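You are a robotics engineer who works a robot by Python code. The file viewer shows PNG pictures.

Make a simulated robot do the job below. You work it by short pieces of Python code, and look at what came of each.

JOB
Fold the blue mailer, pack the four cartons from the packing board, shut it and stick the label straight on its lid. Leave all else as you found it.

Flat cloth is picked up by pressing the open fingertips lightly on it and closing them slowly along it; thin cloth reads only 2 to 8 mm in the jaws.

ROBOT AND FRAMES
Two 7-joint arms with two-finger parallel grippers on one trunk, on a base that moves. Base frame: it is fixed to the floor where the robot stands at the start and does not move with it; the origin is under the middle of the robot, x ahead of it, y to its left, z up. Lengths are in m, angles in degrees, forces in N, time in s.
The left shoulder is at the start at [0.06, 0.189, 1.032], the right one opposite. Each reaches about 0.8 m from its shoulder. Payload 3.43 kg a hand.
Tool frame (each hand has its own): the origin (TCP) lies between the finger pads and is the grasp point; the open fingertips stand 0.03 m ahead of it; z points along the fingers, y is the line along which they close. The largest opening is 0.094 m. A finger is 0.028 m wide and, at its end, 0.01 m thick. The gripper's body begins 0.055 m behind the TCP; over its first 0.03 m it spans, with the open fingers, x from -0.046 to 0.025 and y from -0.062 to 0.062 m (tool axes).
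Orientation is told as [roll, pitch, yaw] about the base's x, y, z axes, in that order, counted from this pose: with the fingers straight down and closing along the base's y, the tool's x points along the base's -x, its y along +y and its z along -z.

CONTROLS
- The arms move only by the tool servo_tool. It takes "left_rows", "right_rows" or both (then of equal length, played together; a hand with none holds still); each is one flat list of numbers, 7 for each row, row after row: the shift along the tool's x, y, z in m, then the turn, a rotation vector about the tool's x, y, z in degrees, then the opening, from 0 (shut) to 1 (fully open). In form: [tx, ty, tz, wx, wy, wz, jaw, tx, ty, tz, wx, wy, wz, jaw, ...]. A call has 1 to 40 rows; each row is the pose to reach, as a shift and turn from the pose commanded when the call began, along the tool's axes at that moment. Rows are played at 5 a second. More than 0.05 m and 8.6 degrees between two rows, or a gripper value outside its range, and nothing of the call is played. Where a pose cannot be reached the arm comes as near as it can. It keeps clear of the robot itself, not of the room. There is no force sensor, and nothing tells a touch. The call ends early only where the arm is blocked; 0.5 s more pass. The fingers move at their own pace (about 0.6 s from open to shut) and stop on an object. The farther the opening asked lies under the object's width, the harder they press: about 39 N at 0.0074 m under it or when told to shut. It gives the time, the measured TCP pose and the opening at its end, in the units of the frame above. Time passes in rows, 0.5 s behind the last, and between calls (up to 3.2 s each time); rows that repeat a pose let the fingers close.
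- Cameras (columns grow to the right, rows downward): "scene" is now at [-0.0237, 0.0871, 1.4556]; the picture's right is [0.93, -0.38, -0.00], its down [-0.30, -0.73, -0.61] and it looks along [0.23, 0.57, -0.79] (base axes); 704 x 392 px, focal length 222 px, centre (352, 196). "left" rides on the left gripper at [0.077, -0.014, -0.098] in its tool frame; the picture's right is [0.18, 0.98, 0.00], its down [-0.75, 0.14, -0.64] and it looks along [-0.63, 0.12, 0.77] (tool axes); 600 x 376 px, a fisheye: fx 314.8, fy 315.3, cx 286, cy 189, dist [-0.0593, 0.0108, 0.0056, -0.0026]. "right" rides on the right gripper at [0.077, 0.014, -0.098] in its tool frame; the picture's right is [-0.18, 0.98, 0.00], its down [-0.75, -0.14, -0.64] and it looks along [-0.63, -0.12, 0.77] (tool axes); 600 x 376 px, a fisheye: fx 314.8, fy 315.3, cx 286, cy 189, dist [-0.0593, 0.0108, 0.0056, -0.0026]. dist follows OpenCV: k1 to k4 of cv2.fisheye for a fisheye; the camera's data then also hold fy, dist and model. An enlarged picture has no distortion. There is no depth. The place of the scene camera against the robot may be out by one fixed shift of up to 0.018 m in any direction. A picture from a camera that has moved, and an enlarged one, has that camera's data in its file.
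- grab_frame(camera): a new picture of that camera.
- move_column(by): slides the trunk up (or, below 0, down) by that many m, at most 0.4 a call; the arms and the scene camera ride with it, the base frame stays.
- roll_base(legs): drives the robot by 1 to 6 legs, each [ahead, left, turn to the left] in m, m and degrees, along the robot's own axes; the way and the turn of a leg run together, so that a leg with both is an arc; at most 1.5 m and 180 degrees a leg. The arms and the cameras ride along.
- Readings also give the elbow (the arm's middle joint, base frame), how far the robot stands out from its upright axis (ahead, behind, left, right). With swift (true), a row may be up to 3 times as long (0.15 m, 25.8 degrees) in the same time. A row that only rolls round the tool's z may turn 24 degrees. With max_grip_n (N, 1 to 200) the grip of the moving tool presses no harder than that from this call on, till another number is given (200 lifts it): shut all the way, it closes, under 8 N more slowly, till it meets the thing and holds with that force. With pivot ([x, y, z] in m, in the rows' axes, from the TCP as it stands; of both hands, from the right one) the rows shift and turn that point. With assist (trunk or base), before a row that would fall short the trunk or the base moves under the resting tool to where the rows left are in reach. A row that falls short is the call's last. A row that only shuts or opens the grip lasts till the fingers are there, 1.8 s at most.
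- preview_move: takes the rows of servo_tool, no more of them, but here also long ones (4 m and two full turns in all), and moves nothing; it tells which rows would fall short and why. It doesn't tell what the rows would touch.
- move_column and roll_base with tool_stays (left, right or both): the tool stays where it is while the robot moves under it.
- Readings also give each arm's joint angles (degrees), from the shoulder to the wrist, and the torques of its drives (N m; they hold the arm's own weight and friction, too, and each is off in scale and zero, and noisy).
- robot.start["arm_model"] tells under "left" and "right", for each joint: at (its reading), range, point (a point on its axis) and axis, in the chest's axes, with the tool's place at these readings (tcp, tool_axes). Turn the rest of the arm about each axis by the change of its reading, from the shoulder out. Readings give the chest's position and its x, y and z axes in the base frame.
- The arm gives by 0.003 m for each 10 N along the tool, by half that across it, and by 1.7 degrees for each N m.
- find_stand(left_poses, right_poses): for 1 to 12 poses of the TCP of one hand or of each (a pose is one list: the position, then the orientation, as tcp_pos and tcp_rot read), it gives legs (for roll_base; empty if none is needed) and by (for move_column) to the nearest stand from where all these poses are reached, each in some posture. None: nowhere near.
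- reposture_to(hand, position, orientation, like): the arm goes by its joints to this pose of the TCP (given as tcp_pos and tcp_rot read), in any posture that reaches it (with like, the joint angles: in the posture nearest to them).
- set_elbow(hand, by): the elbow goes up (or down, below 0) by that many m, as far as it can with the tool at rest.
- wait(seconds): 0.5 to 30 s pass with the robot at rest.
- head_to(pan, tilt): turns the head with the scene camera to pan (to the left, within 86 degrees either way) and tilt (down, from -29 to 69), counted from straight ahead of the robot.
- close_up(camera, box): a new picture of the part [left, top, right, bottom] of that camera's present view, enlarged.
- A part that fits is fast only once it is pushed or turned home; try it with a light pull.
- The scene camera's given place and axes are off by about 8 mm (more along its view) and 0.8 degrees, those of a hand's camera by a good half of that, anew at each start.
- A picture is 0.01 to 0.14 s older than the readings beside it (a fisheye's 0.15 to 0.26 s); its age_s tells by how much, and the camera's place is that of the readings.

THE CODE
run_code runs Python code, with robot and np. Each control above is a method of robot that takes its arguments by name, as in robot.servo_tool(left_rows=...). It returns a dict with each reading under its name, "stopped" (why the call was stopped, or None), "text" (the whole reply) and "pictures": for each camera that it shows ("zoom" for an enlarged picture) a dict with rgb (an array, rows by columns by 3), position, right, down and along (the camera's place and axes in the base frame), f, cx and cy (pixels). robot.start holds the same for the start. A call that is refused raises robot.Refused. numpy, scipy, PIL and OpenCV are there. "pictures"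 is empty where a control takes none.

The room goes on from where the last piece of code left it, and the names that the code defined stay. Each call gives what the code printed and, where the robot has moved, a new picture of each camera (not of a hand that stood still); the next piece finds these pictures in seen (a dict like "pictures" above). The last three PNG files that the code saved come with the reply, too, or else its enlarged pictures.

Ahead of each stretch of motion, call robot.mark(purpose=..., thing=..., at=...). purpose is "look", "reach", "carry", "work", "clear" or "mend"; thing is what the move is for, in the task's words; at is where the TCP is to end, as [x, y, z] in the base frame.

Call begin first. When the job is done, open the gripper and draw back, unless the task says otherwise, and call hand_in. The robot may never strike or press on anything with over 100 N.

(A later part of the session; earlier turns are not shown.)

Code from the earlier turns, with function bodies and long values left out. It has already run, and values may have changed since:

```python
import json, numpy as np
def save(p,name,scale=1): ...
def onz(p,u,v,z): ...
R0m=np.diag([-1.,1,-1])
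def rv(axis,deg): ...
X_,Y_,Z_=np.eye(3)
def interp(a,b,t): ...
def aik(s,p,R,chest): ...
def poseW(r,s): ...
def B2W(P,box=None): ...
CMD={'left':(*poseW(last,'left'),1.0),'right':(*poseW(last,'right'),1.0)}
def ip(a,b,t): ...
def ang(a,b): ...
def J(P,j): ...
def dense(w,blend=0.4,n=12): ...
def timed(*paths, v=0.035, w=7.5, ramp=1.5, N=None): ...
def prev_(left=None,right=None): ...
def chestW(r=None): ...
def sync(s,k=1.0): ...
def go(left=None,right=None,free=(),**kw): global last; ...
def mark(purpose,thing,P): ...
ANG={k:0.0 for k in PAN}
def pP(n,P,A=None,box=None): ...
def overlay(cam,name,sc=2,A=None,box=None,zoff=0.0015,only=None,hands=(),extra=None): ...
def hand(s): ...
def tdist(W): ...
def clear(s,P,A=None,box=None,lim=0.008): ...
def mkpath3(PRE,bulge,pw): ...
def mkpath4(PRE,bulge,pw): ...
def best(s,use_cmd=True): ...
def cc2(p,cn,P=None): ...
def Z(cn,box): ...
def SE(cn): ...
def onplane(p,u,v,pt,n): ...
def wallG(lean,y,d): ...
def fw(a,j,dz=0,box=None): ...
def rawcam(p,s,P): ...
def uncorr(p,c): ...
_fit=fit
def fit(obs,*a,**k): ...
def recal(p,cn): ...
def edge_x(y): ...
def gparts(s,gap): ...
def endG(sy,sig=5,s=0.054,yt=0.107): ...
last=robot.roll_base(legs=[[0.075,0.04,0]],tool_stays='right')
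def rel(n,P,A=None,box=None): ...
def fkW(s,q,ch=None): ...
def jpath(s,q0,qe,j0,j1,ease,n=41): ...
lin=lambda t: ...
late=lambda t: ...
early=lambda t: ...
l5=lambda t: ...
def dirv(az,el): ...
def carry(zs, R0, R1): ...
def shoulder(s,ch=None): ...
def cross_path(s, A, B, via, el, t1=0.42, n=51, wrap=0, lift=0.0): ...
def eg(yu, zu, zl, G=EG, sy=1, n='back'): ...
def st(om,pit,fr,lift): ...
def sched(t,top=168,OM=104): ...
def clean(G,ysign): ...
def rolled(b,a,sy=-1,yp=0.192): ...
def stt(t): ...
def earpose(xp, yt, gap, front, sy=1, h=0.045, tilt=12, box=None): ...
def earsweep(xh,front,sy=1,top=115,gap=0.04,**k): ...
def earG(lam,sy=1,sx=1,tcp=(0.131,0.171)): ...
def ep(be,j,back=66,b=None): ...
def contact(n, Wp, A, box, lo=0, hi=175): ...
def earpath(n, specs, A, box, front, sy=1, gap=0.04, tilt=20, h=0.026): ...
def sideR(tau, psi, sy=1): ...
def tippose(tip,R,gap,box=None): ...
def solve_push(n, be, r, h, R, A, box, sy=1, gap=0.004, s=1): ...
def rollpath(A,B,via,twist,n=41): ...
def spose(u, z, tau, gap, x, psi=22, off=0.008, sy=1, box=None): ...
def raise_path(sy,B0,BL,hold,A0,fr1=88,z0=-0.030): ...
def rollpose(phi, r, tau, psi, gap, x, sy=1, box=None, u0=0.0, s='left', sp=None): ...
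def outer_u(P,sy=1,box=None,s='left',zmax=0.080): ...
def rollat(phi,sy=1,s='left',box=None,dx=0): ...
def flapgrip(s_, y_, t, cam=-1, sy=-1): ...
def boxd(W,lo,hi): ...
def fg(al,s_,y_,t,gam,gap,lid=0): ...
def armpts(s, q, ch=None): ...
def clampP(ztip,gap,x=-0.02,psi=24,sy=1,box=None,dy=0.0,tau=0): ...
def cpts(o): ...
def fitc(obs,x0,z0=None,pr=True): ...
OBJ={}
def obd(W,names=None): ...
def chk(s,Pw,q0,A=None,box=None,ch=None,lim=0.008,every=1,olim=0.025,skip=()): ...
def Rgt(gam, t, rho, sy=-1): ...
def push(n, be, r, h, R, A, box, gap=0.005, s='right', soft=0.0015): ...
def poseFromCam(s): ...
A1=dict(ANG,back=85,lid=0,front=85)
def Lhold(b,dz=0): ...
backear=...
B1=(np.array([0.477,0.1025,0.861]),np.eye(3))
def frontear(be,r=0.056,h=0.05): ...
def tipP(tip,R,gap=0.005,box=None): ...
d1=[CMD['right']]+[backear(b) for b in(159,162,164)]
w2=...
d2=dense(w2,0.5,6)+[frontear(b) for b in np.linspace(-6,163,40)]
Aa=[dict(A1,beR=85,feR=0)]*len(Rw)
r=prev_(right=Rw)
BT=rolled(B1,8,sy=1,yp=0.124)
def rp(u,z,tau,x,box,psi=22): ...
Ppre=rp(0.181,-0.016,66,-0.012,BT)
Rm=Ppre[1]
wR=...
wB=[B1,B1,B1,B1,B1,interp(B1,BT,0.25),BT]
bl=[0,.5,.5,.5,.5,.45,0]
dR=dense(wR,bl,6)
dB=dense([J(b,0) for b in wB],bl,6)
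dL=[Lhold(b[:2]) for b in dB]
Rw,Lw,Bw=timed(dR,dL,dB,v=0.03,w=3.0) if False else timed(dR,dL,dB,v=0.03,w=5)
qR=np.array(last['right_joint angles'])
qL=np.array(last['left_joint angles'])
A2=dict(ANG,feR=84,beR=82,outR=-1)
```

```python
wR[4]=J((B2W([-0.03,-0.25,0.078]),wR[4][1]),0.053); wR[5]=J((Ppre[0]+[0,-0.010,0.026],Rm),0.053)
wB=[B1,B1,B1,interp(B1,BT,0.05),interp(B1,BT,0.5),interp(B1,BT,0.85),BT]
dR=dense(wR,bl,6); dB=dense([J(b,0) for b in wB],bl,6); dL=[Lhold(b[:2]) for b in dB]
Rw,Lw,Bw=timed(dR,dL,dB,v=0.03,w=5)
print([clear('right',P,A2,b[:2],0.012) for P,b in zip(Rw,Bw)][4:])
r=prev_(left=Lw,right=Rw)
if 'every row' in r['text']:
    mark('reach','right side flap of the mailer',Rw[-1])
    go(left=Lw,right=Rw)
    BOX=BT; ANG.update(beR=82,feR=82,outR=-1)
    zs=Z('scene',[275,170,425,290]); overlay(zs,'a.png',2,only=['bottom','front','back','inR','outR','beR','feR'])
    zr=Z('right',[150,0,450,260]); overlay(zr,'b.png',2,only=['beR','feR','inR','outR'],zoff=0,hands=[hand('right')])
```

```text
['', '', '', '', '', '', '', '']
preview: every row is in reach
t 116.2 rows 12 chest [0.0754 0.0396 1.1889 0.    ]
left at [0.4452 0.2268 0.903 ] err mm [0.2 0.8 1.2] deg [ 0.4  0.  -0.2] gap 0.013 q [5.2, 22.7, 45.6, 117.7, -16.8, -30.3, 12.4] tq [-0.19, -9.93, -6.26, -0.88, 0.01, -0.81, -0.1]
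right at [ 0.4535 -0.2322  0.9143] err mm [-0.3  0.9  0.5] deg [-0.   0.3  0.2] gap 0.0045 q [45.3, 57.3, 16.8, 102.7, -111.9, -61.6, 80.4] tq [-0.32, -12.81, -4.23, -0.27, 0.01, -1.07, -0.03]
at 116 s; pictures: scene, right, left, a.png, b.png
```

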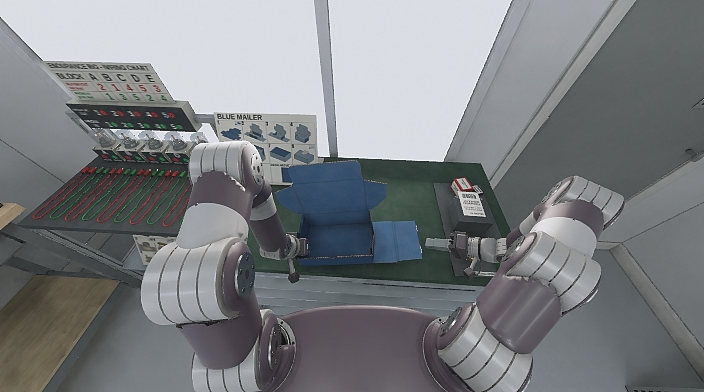

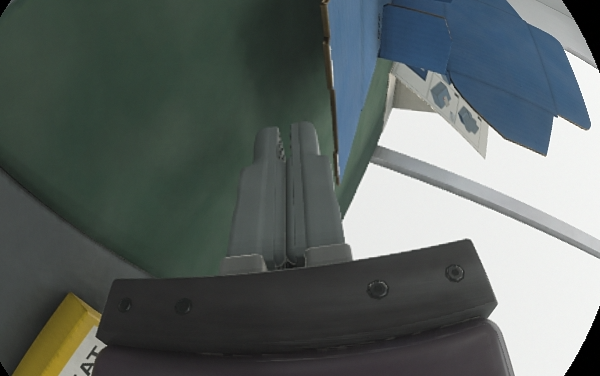

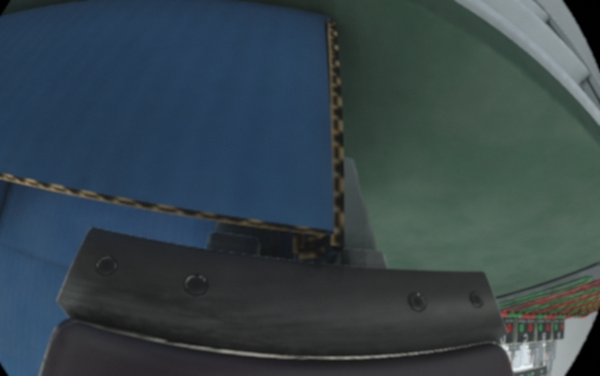

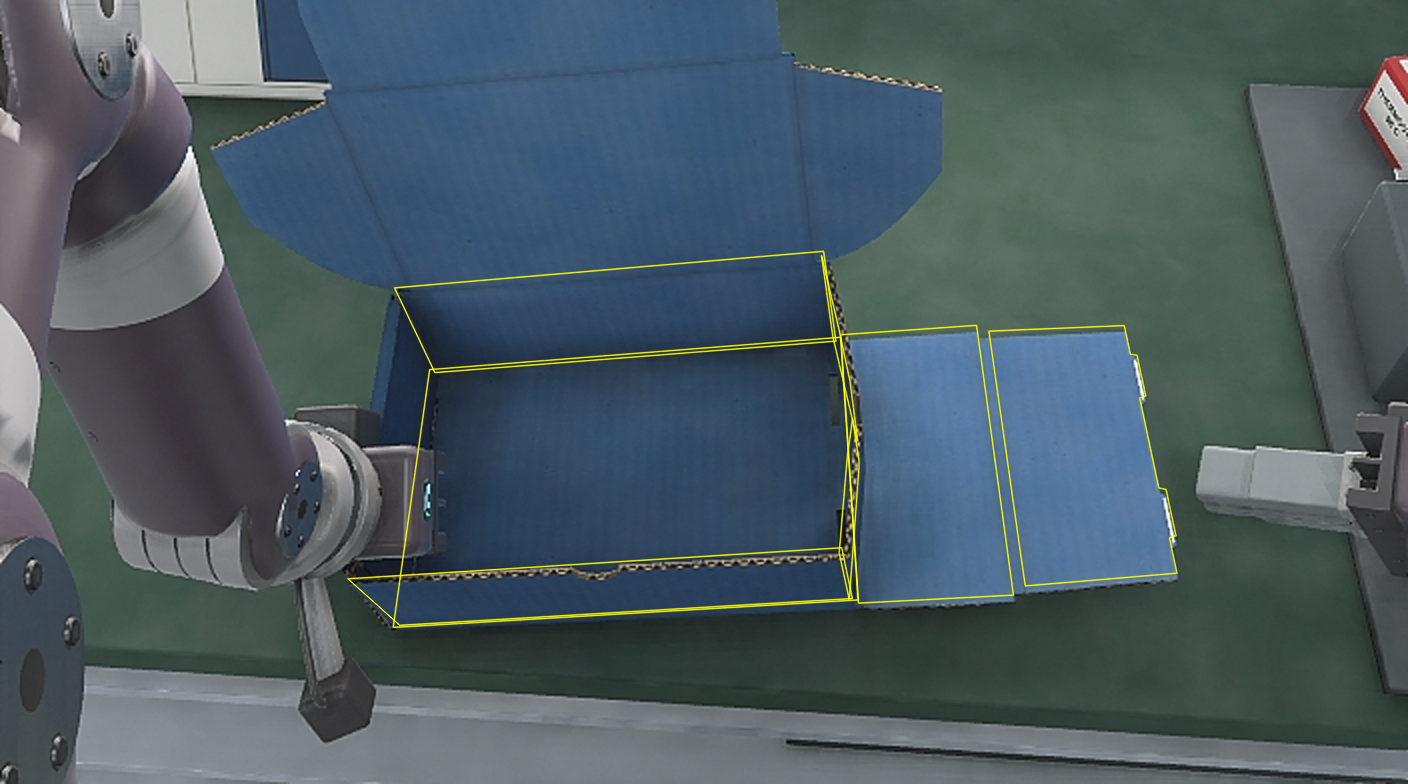

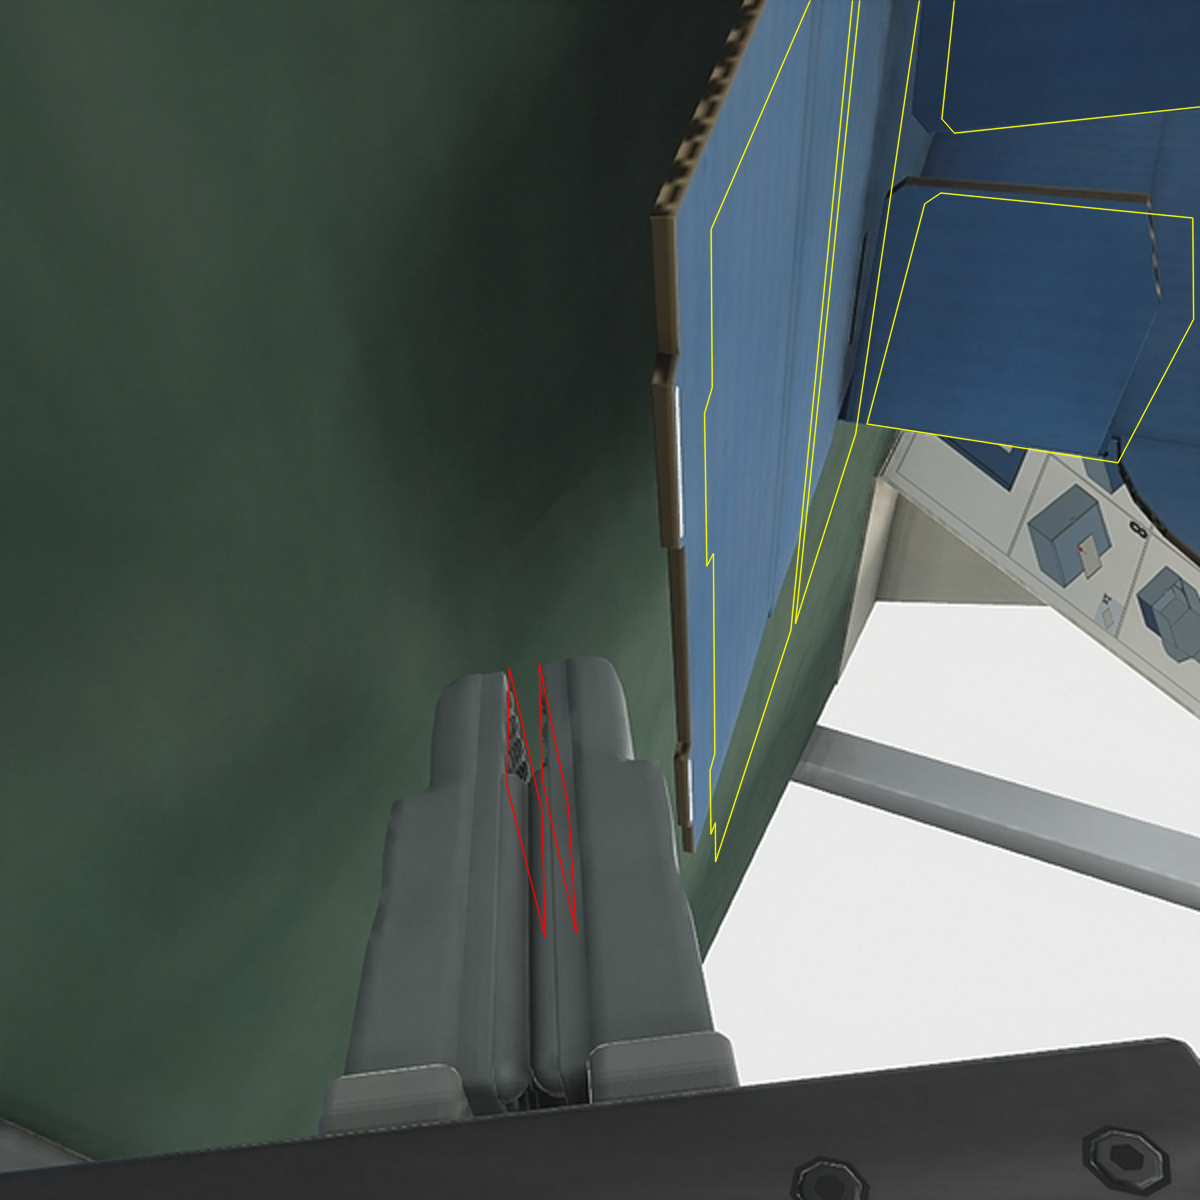

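```python
obs=[(zr,2,664,214,'inR',(-0.0736,-0.2828,0)),(zr,2,688,850,'inR',(0.0736,-0.2828,0)),(zr,2,1150,201,'beR',(0.1392,-0.1938,0)),(zr,2,910,181,'beR',(0.0845,-0.1938,0)),(zr,2,930,132,'feR',(-0.0845,-0.1938,0)),(zr,2,840,418,'bottom',(0.0788,-0.1228,0.0012)),
(zs,2,1177,578,'inR',(-0.0736,-0.2828)),(zs,2,1126,332,'inR',(0.0736,-0.2828)),(zs,2,942,90,'dustR',(0.2813,-0.1799,0)),(zs,2,212,148,'dustL',(0.2813,0.1799,0))]
b,A=_fit(obs,['outR','beR','feR','back'],'xyzwr',setit=False,pri=15)
ss=lambda x: (lambda t:t*t*(3-2*t))(np.clip(x,0,1))
dR=[CMD['right'],rp(0.165,-0.023,66,-0.012,BT),rp(0.152,-0.024,66,-0.012,BT)]; dB=[BT,BT,BT]
for Th in np.linspace(-7,95,52):
    k=ss((Th-0)/45); b=rolled(B1,8*(1-k),sy=1,yp=0.124); Rr=0.146-0.003*ss((Th+7)/8)-0.015*ss((Th-28)/35); tau=66-4*ss(Th/20)-14*np.clip((Th-20)/75,0,1); t=np.radians(Th)
    dR.append(rp(Rr*np.cos(t)+0.0012*np.sin(t),Rr*np.sin(t)-0.0012*np.cos(t),tau,-0.012-0.0155*ss((Th-20)/60),b)); dB.append(b)
def rollR(phi,box=None): return rollat(phi,-1,'right',box)
for p in np.linspace(20,90,18): dR.append(rollR(p,B1)); dB.append(B1)
dL=[Lhold(b) for b in dB]
Rw,Lw,Bw=timed(dR,dL,[J(b,0) for b in dB],v=0.016,w=5)
qR=np.array(last['right_joint angles'])
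path=chk('right',Rw,qR,dict(A2,outR=-30),[b[:2] for b in Bw],lim=0.012,every=2)
```

```text
box [0.4748 0.1027 0.8768] rpy [-6.2 -0.   0.2] {'outR': np.float64(1.0), 'beR': np.float64(83.2), 'feR': np.float64(80.2), 'back': np.float64(86.5)} res mm [0.6 1.6 1.9 0.6 1.4 1.4 0.9 1.3 0.4 0.2]
reach 22 of 22
0 [ 0.454 -0.229  0.911] 0.05 [45, 58, 17, 103, -110, -61, 79]  body~yellow:22 body~board:23
2 [ 0.454 -0.2    0.905] 0.05 [41, 57, 19, 105, -105, -60, 75]  
4 [ 0.454 -0.191  0.934] 0.05 [40, 49, 25, 107, -104, -60, 77]  
6 [ 0.452 -0.171  0.956] 0.05 [37, 42, 29, 109, -102, -61, 77]  
8 [ 0.447 -0.143  0.97 ] 0.05 [33, 37, 30, 115, -96, -59, 74]  
10 [ 0.442 -0.115  0.984] 0.05 [28, 29, 35, 118, -90, -57, 73]  
12 [ 0.439 -0.087  0.997] 0.05 [21, 24, 35, 123, -82, -55, 71]  
14 [ 0.438 -0.056  1.003] 0.05 [12, 21, 35, 126, -73, -53, 70]  
16 [ 0.439 -0.037  0.99 ] 0.38 [5, 21, 36, 127, -61, -52, 64]  
18 [ 0.441 -0.021  0.977] 0.64 [-5, 18, 38, 126, -46, -43, 58] f-/feR:1.8 
20 [ 0.443 -0.009  0.965] 0.65 [-15, 13, 43, 122, -31, -33, 52] f-/feR:-1.4 
21 [ 0.443 -0.009  0.962] 0.65 [-16, 14, 42, 122, -28, -32, 49] f-/feR:-0.2
at 116 s; pictures: none, as the robot has not moved
```

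```python
r=prev_(left=Lw,right=Rw)
if 'every row' in r['text']:
    mark('work','right side wall of the mailer',Rw[-1])
    go(left=Lw,right=Rw)
    BOX=B1; ANG.update(beR=90,feR=90,outR=90,spR=45,inR=45)
    zs=Z('scene',[275,170,405,285]); overlay(zs,'a.png',2,only=['bottom','front','back','inR','outR','spR'])
    zr=Z('right',[150,0,450,260]); overlay(zr,'b.png',2,only=['front','inR','outR','spR'],zoff=0,hands=[hand('right')])
```

```text
preview: every row is in reach
t 121.1 rows 22 chest [0.0746 0.0409 1.1901 0.    ]
left at [0.4443 0.2232 0.9007] err mm [-0.7  2.6 -0.2] deg [-0.4  0.2  0. ] gap 0.013 q [-2.2, 22.0, 47.2, 116.4, 2.9, -29.2, -0.7] tq [0.0, -9.66, -5.91, -0.72, 0.12, -0.73, -0.23]
right at [ 0.4427 -0.0064  0.9635] err mm [-0.1  2.3  1.2] deg [ 0.  -0.1  0.1] gap 0.0618 q [-16.1, 22.2, 30.4, 129.4, -25.1, -35.3, 46.1] tq [0.12, -8.48, -3.79, -0.17, -0.2, -0.4, -0.04]
at 121 s; pictures: scene, right, left, a.png, b.png
```

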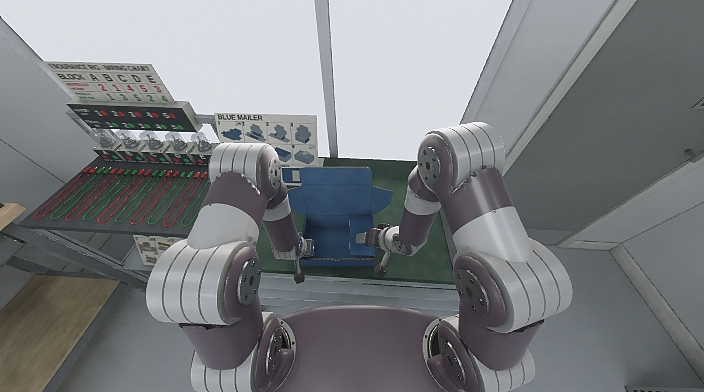

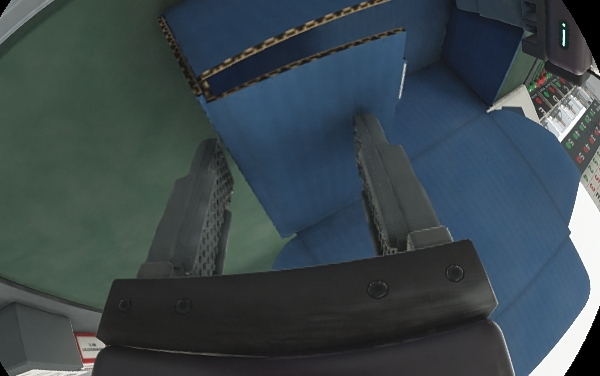

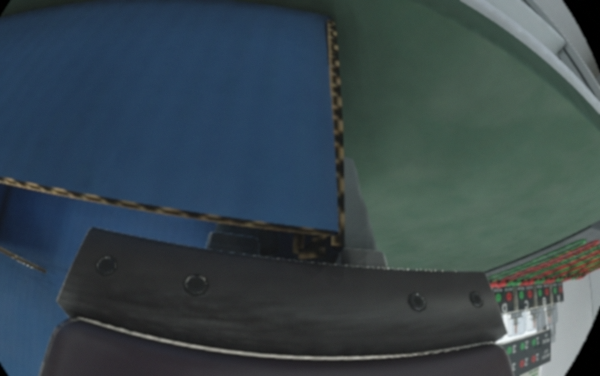

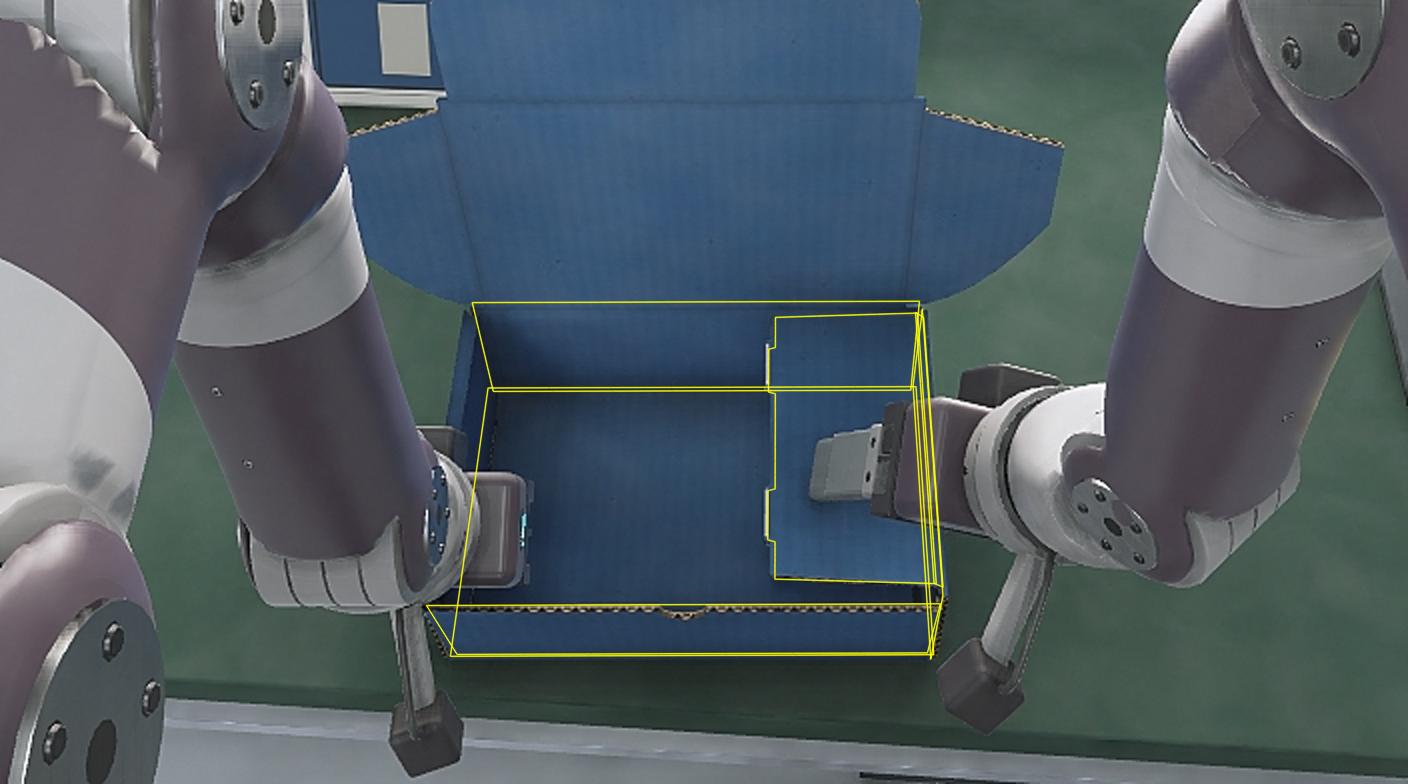

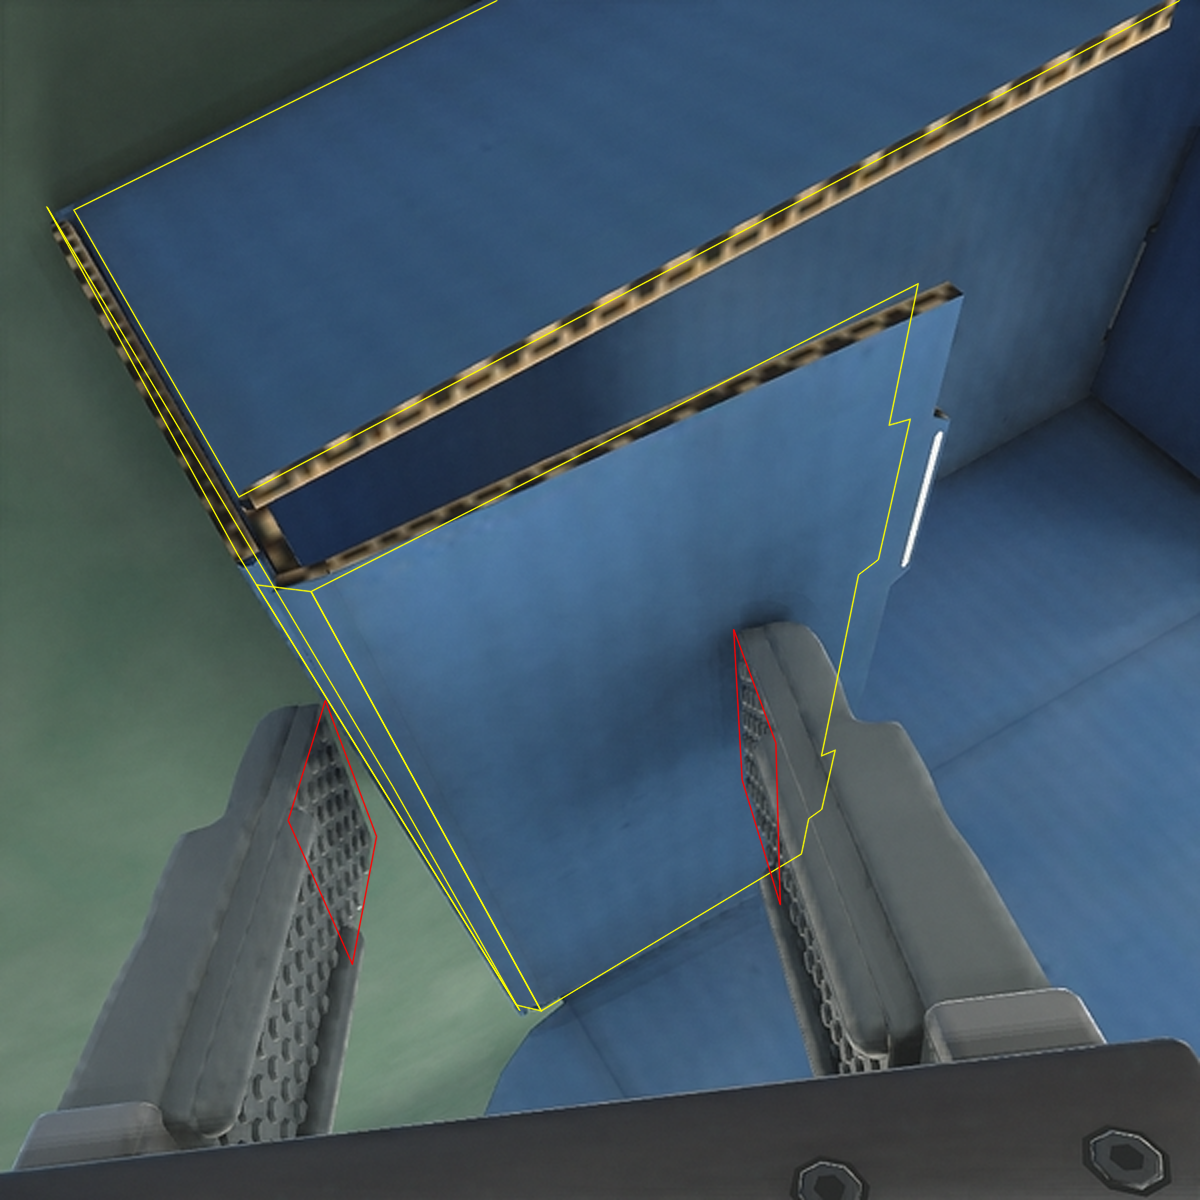

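```python
BOX=B1=(np.array([0.4765,0.1020,0.861]),np.eye(3)); sync('right',0.7)
def deep(phi,r,tau,marg):
    gap=0.05
    for _ in range(8):
        P=rollpose(phi,r,tau,24,gap,-0.02,-1,B1,s='right',sp=min(88,phi*0.56)); gap+=(marg-outer_u(P,-1,B1,'right')[0])*0.9
    return P
ks=[(97,0.052,21,0.001),(108,0.055,17,0.001),(120,0.059,11,0.001),(135,0.064,5,0.0015),(148,0.068,0.5,0.0022),(157,0.069,-2,0.0025)]
dR=[CMD['right']]+[deep(*k) for k in ks]
for P in dR: print((P[0]-B1[0]).round(4),round(P[2]*0.094,4),np.round(outer_u(P,-1,B1,'right'),4))
cl=lambda z,gap,dy,tau=-2: clampP(z,gap,sy=-1,box=B1,dy=dy,tau=tau)
fin=[cl(0.0195,0.029,-0.0062),cl(0.020,0.021,-0.0025),cl(0.0203,0.012,0.0005),cl(0.0203,0.0,0.001),cl(0.0203,0.0,0.001)]
for P in fin: print((P[0]-B1[0]).round(4),round(P[2]*0.094,4),np.round(outer_u(P,-1,B1,'right'),4))
Rw=timed(dense(dR,0,4),v=0.009,w=4.5)+fin
qR=np.array(last['right_joint angles'])
path=chk('right',Rw,qR,dict(ANG,spR=90,inR=90),B1,lim=-1,every=3); r=prev_(right=Rw)
```

```text
[-0.0338 -0.1091  0.1021] 0.0615 [0.0002 0.0551]
[-0.0322 -0.1076  0.0963] 0.0625 [0.0012 0.0506]
[-0.0322 -0.1042  0.0878] 0.0633 [0.0007 0.044 ]
[-0.0322 -0.1008  0.0785] 0.0612 [0.0003 0.0383]
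[-0.0322 -0.1004  0.0649] 0.0558 [0.0016 0.0286]
[-0.0322 -0.1026  0.0529] 0.048 [0.0024 0.0195]
[-0.0322 -0.1068  0.0462] 0.0416 [0.0027 0.0139]
[-0.0322 -0.1123  0.0469] 0.029 [0.0018 0.0143]
[-0.0322 -0.116   0.0474] 0.021 [0.0014 0.0147]
[-0.0322 -0.119   0.0477] 0.012 [-0.0001  0.0148]
[-0.0322 -0.1195  0.0477] 0.0 [-0.0056  0.0146]
[-0.0322 -0.1195  0.0477] 0.0 [-0.0056  0.0146]
reach 14 of 14
0 [ 0.443 -0.006  0.961] 0.66 [-17, 24, 29, 130, -23, -34, 44]  
3 [0.444 0.001 0.94 ] 0.65 [-26, 30, 23, 129, 2, -28, 27]  
6 [ 0.444 -0.     0.917] 0.53 [-32, 34, 24, 124, 27, -26, 6]  
9 [ 0.444 -0.01   0.908] 0.31 [-32, 33, 29, 120, 34, -26, -2]  
12 [ 0.444 -0.018  0.909] 0.0 [-31, 31, 31, 119, 33, -26, -2]  
13 [ 0.444 -0.018  0.909] 0.0 [-31, 31, 31, 119, 33, -26, -2]  
preview: every row is in reach
at 121 s; pictures: scene
```

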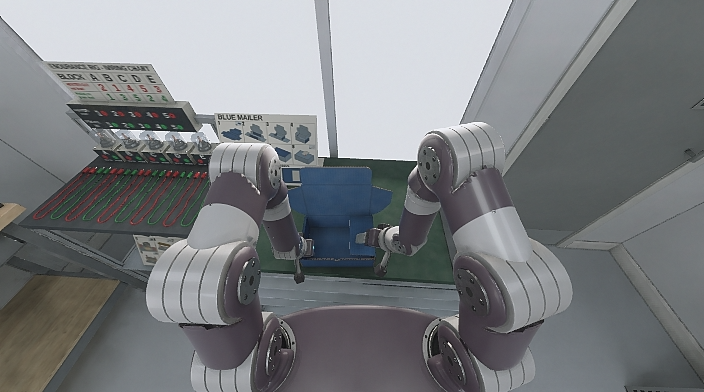

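```python
Rw=timed(dense(dR,0,4),v=0.009,w=4.5)+[cl(0.019,0.037,-0.010)]+fin
mark('work','right inner wall of the mailer',Rw[-1])
go(right=Rw)
ANG.update(spR=88,inR=92)
zs=Z('scene',[275,170,405,285]); save(zs,'a.png',2)
zr=Z('right',[150,0,450,260]); save(zr,'b.png',2)
print(poseW(last,'left')[0]-CMD['left'][0])
```

```text
t 124.8 rows 15 chest [0.0747 0.041  1.1901 0.    ]
right at [ 0.4429 -0.0163  0.9086] err mm [-1.4  1.2 -0.1] deg [ 1.1  0.2 -0. ] gap 0.013 q [-30.4, 32.8, 28.7, 121.6, 28.7, -26.5, 1.8] tq [0.94, -9.6, -3.52, -0.08, 0.11, -0.39, -0.07]
[-0.0005  0.0021 -0.0004]
at 125 s; pictures: scene, right, a.png, b.png
```

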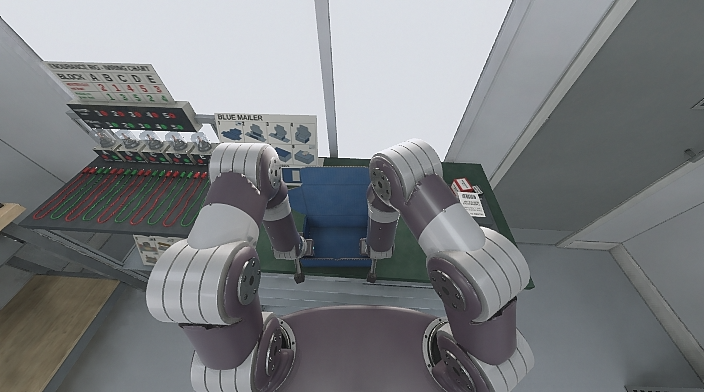

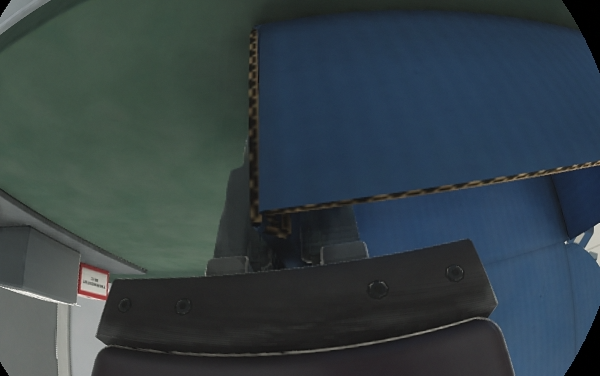

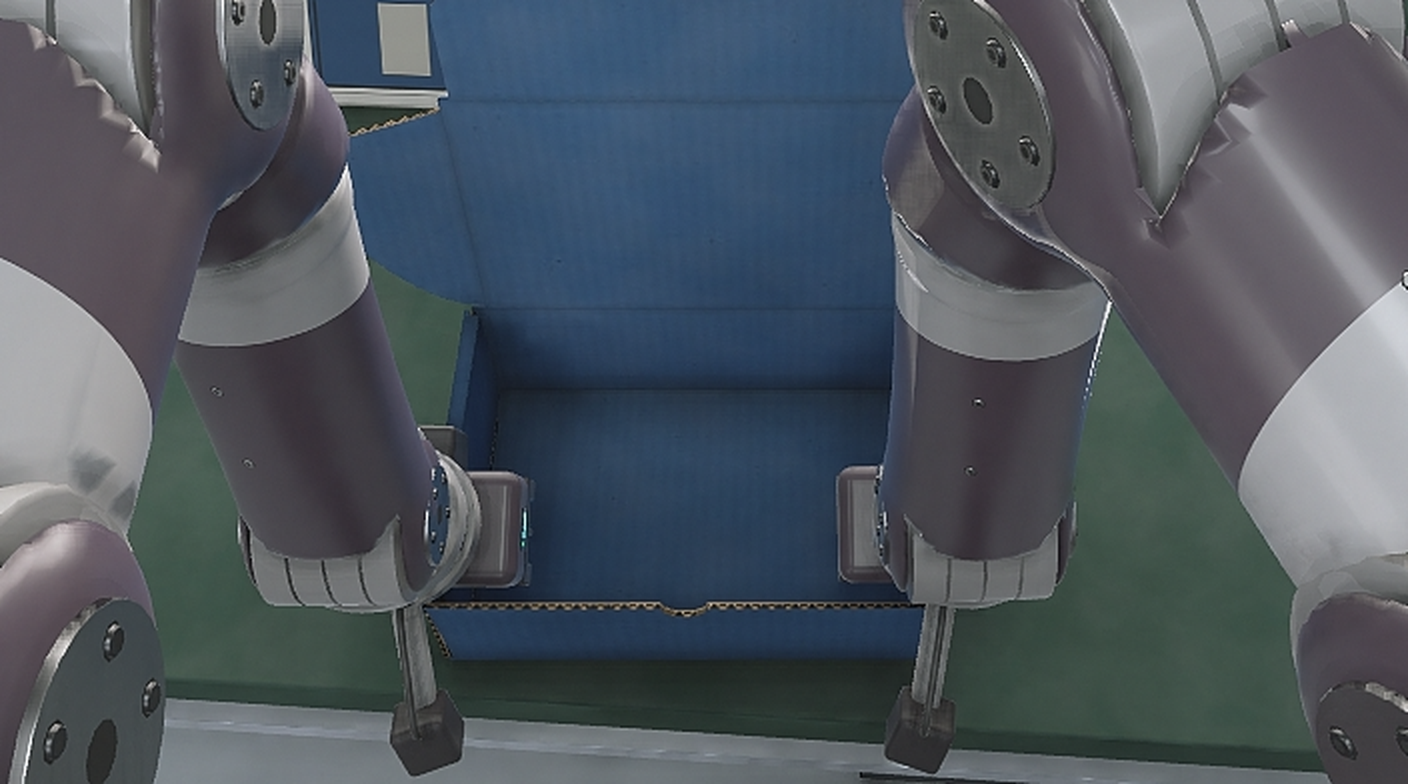

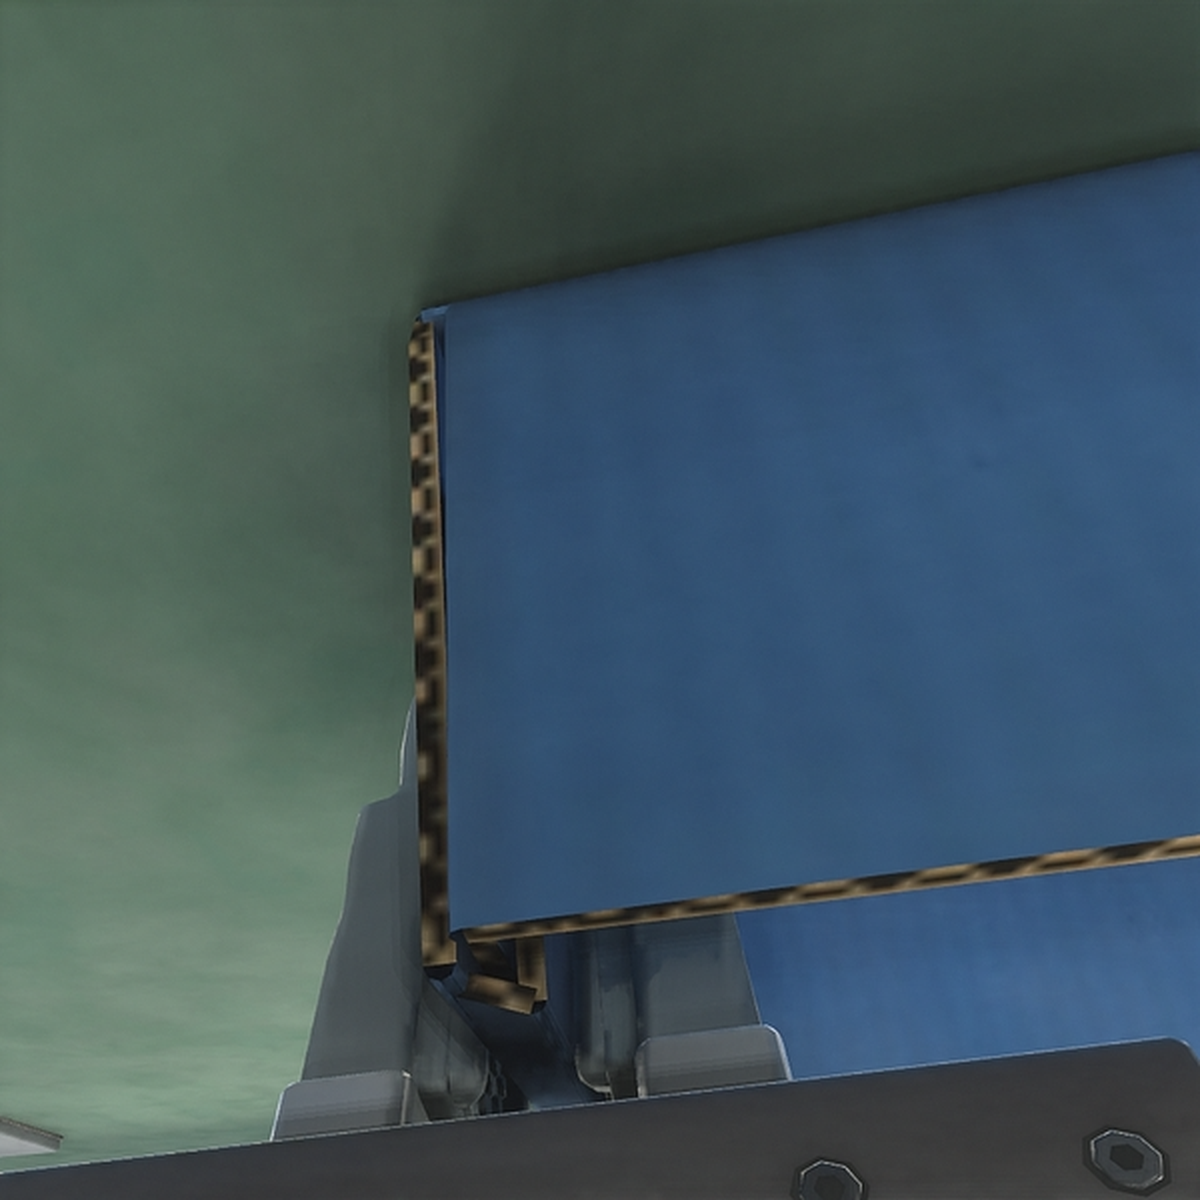

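```python
Rw=[cl(z,0.0,0.0003,-1) for z in(0.0198,0.0175,0.0145,0.0115,0.0085,0.006,0.005)]
mark('work','right inner wall tabs',Rw[-1])
go(right=Rw,max_grip_n=14)
zr=Z('right',[150,0,450,260]); save(zr,'b.png',2)
```

```text
t 126.4 rows 7 chest [0.0749 0.041  1.1898 0.    ]
right at [ 0.4436 -0.0171  0.9003] err mm [-0.7  0.1  6.9] deg [0.3 0.4 0.4] gap 0.0139 q [-30.2, 34.4, 29.6, 120.1, 27.3, -27.2, 2.8] tq [1.5, -4.28, -1.2, 0.15, 0.11, 0.35, -0.04]
at 126 s; pictures: scene, right, b.png
```

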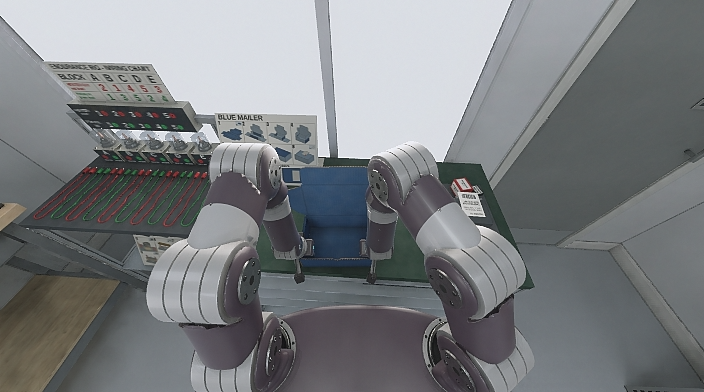

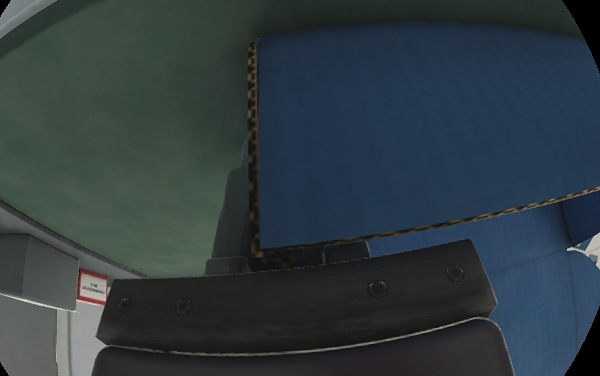

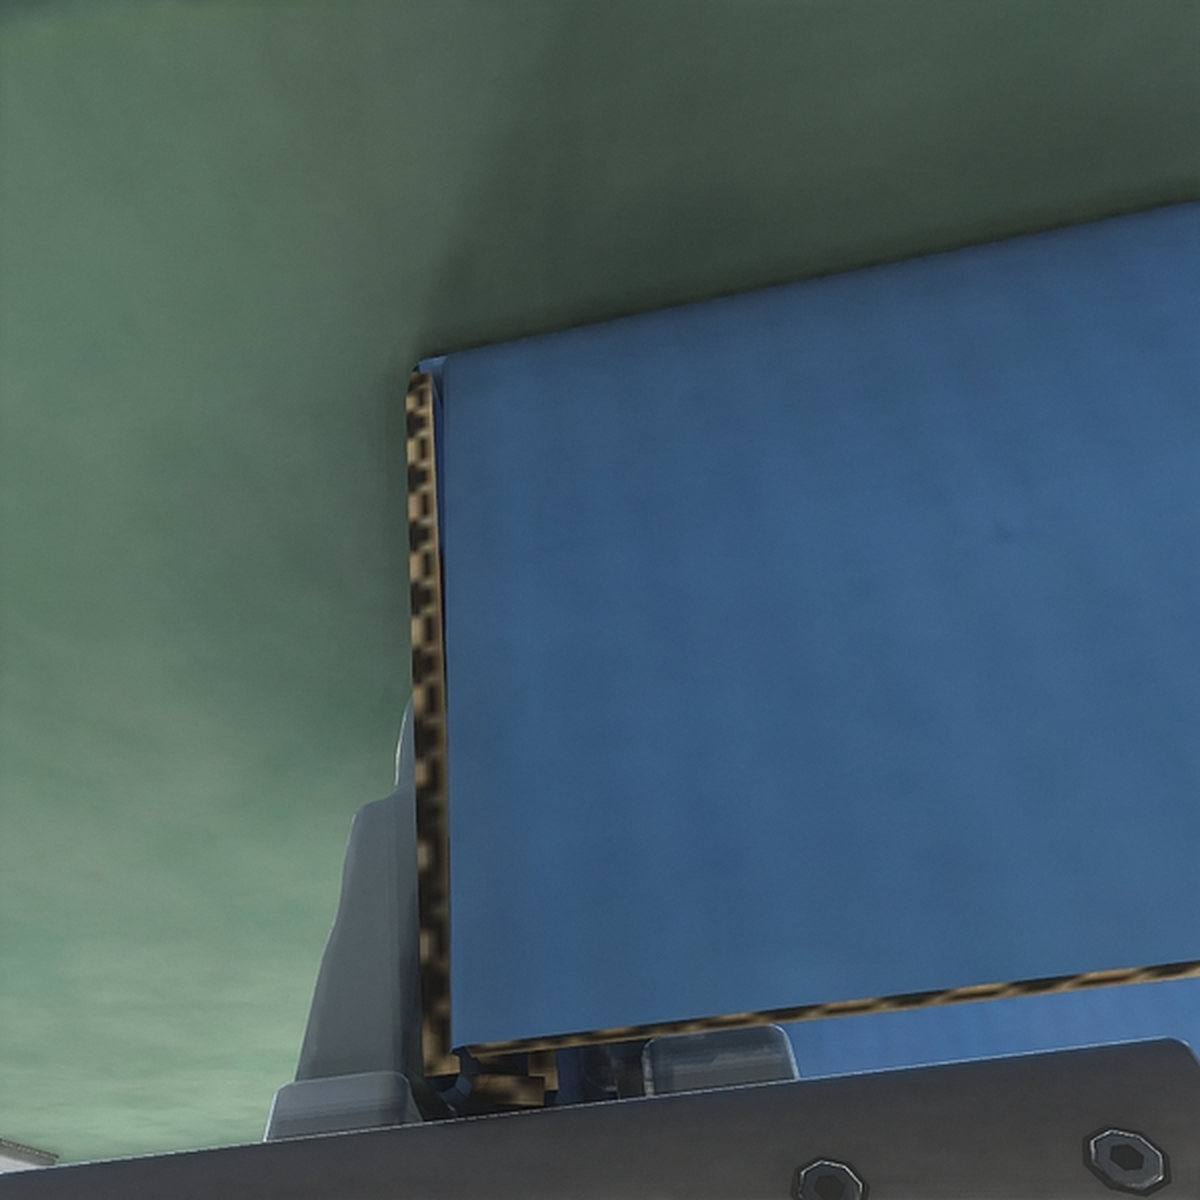

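```python
z1=Z('scene',[440,120,704,392]); save(z1,'a.png',2)
z2=Z('right',[0,150,200,376]); save(z2,'b.png',1)
print(last['stands out'])
```

```text
[0.395, 0.256, 0.258, 0.278]
at 126 s; pictures: a.png, b.png
```

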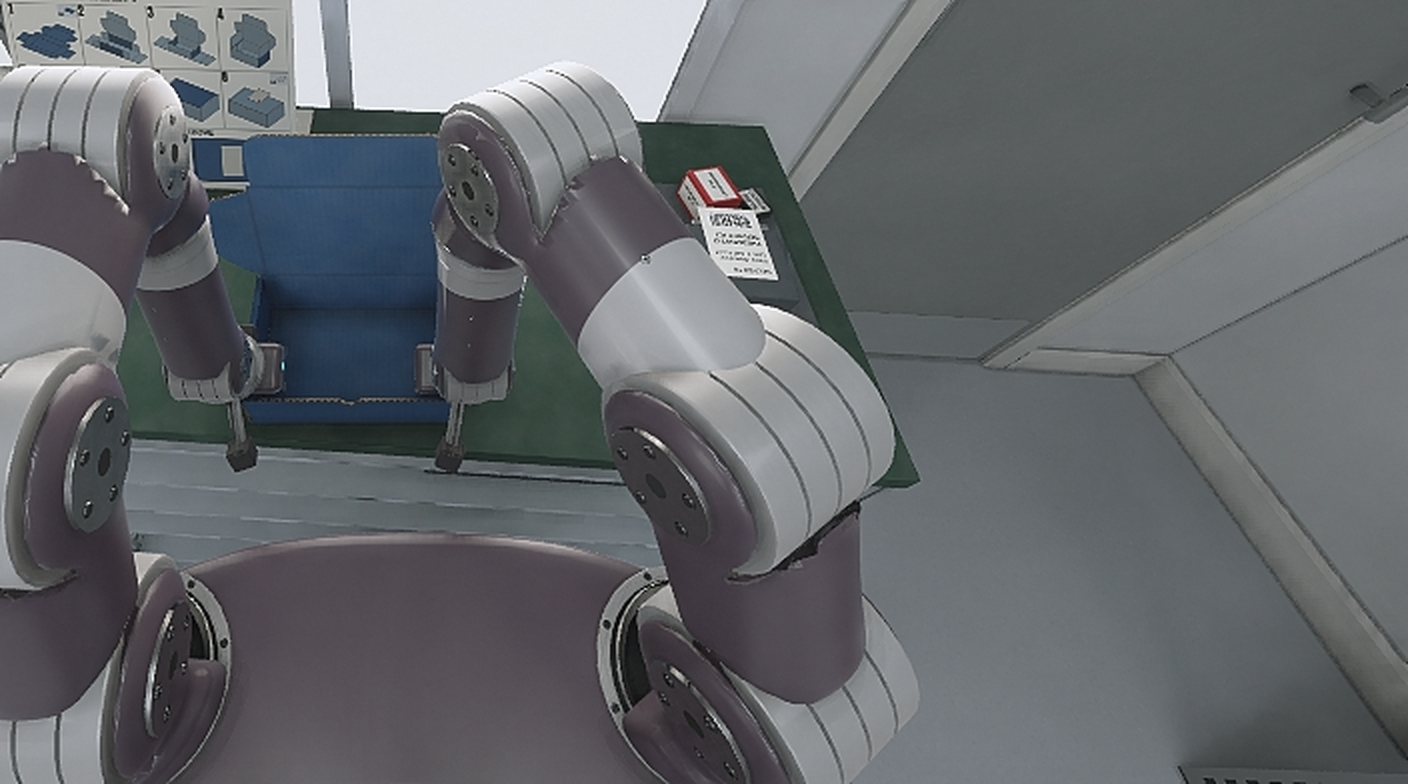

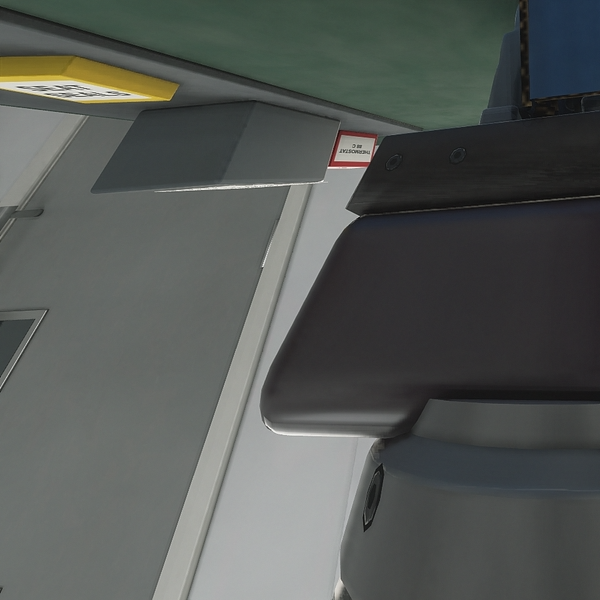

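```python
print('floor',[onz(z1,u/2,v/2,0).round(2) for u,v in[(1133,375),(1400,780),(1180,768),(980,366)]])
print('bench',[onz(z1,u/2,v/2,0.86).round(3) for u,v in[(918,481),(764,125),(140,440),(600,460)]])
def topR(yaw,psi=0,tau=0):
    # fingers down, camera toward me turned by yaw; psi pitches the fingers forward, tau toward the left
    return rv(X_,tau)@rv(Y_,-psi)@rv(Z_,yaw)@R0m
for dy in(-0.15,-0.2,-0.25,-0.3):
  for cz in(1.19,1.12):
    ch=(0.074+0.068*dy,0.041+dy,cz,0); o=[]
    for k in('red','black'):
        cx,cy,yaw=OBJ[k][:3]
        for psi in(0,8,15):
            R=topR(yaw,psi); p=np.array([cx,cy,0.869 if k=='black' else 0.885])-0.03*R[:,2]; Q=aik('right',p,R,ch); o.append('%d/%d'%(len(Q),(Q[:,5]<0).sum() if len(Q) else 0))
    print(dy,cz,o)
```

```text
floor [array([ 0.86, -1.95,  0.  ]), array([ 0.03, -1.85,  0.  ]), array([ 0.05, -1.45,  0.  ]), array([ 0.89, -1.55,  0.  ])]
bench [array([ 0.326, -0.541,  0.86 ]), array([ 0.918, -0.584,  0.86 ]), array([0.376, 0.355, 0.86 ]), array([ 0.351, -0.185,  0.86 ])]
-0.15 1.19 ['0/0', '0/0', '9/0', '0/0', '0/0', '4/0']
-0.15 1.12 ['0/0', '0/0', '6/0', '0/0', '0/0', '1/0']
-0.2 1.19 ['0/0', '0/0', '9/0', '0/0', '0/0', '7/0']
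-0.2 1.12 ['0/0', '0/0', '8/0', '0/0', '0/0', '5/0']
-0.25 1.19 ['0/0', '0/0', '8/0', '0/0', '0/0', '8/0']
-0.25 1.12 ['0/0', '0/0', '8/0', '0/0', '0/0', '6/0']
-0.3 1.19 ['0/0', '0/0', '10/0', '0/0', '0/0', '9/0']
-0.3 1.12 ['0/0', '0/0', '6/0', '0/0', '0/0', '6/0']
at 126 s; pictures: none, as the robot has not moved
```

```python
ML=poseW(last,'left'); MR=poseW(last,'right')
Lw=[J((CMD['left'][0],CMD['left'][1]),0)]+[J((CMD['left'][0]+[0,0,z],CMD['left'][1]),0) for z in(0.0015,0.003)]
Rw=[J((np.r_[CMD['right'][0][:2],MR[0][2]+z],CMD['right'][1]),0) for z in(-0.001,0.001,0.0028)]
mark('carry','blue mailer, next to the packing board',Rw[-1][0]+[-0.015,-0.2,0])
go(left=Lw,right=Rw)
c0=np.array(chestW()); b0=np.array(last['robot x, y, heading'])
r=robot.roll_base(legs=[[-0.015,-0.2,0]]); last=r; print(r['stopped'],r['time'],chestW(),r['robot x, y, heading']); 
for s in('left','right'): print(s,poseW(last,s)[0],last[s+'_finger_gap'])
```

```text
t 127.5 rows 3 chest [0.075  0.0407 1.1902 0.    ]
left at [0.4447 0.2222 0.9033] err mm [-0.2  1.5 -0.6] deg [-0.4  0.2  0.2] gap 0.013 q [-2.3, 21.4, 47.0, 116.8, 3.0, -28.9, -0.5] tq [0.7, -8.44, -6.1, -0.46, 0.11, -0.36, -0.3]
right at [ 0.4445 -0.018   0.9029] err mm [ 0.2 -0.7 -0.2] deg [0.1 0.4 0.4] gap 0.0132 q [-30.3, 33.8, 29.3, 120.6, 28.1, -26.8, 2.1] tq [0.77, -10.18, -4.23, -0.47, 0.09, -0.72, 0.0]
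None 129.2 (np.float64(0.05897789154292372), np.float64(-0.15603800277224497), np.float64(1.1909), -0.5) [0.0117, 0.3776, 26.2]
left [0.4296 0.0224 0.9019] 0.013
right [ 0.4292 -0.2174  0.9034] 0.0132
at 129 s; pictures: scene, right, left
```

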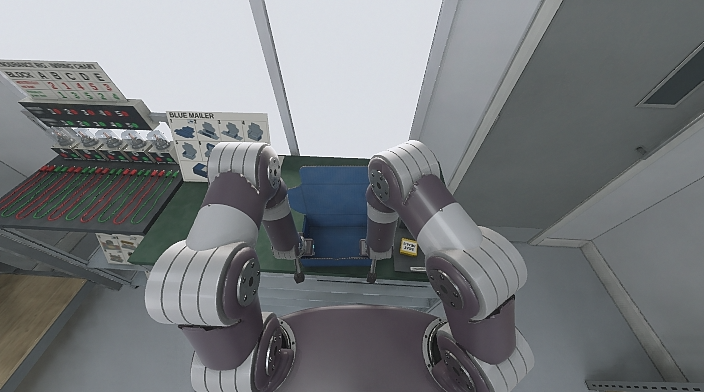

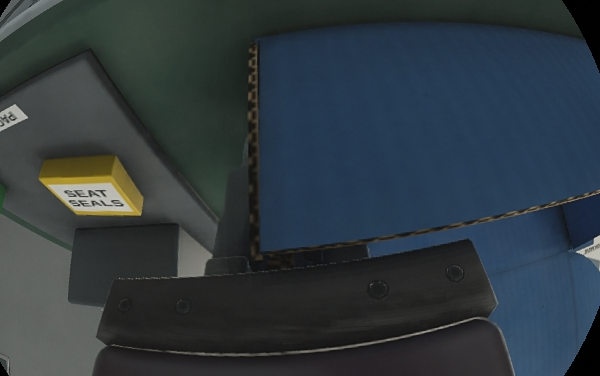

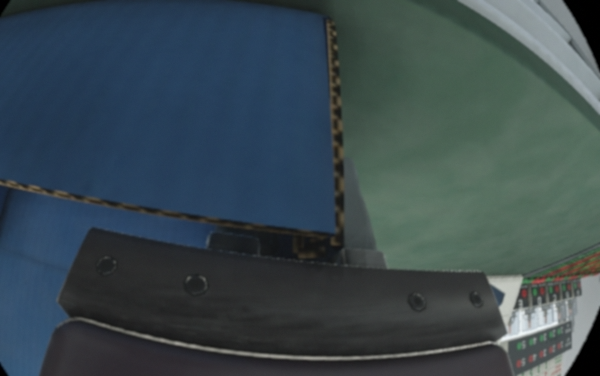

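```python
c1=np.array(chestW()); Rd=rv(Z_,c1[3]-c0[3])
def ride(P): return (np.r_[(Rd@(P[0]-c0[:3])+c1[:3])[:2],P[0][2]],Rd@P[1])+tuple(P[2:])
for s in('left','right'): CMD[s]=ride(CMD[s]); print(s,poseW(last,s)[0]-CMD[s][0],ang(poseW(last,s),CMD[s]))
BOX=ride(B1); print(BOX[0])
zy=Z('right',[0,30,220,250]); save(zy,'a.png',2)
zs=Z('scene',[380,215,460,285]); save(zs,'b.png',2)
def cedges(o):
    f=cpts(o); return [[f(1,1,z),f(1,-1,z),f(-1,-1,z),f(-1,1,z)] for z in(0,1)]+[[f(sx,sy,0),f(sx,sy,1)] for sx in(1,-1) for sy in(1,-1)]
def ovo(cam,name,names,sc=2,**k): overlay(cam,name,sc,only=k.pop('only',[]),extra=sum([cedges(OBJ[n]) for n in names],[]),**k)
ovo(zy,'a.png',['yellow','green','disp','board']); ovo(zs,'b.png',['yellow','green','disp','board'])
```

```text
left [-0.0009  0.0018 -0.002 ] 0.6000306298993779
right [ 0.0014 -0.0001  0.0003] 0.6799481750570394
[ 0.461  -0.0983  0.861 ]
at 129 s; pictures: a.png, b.png
```

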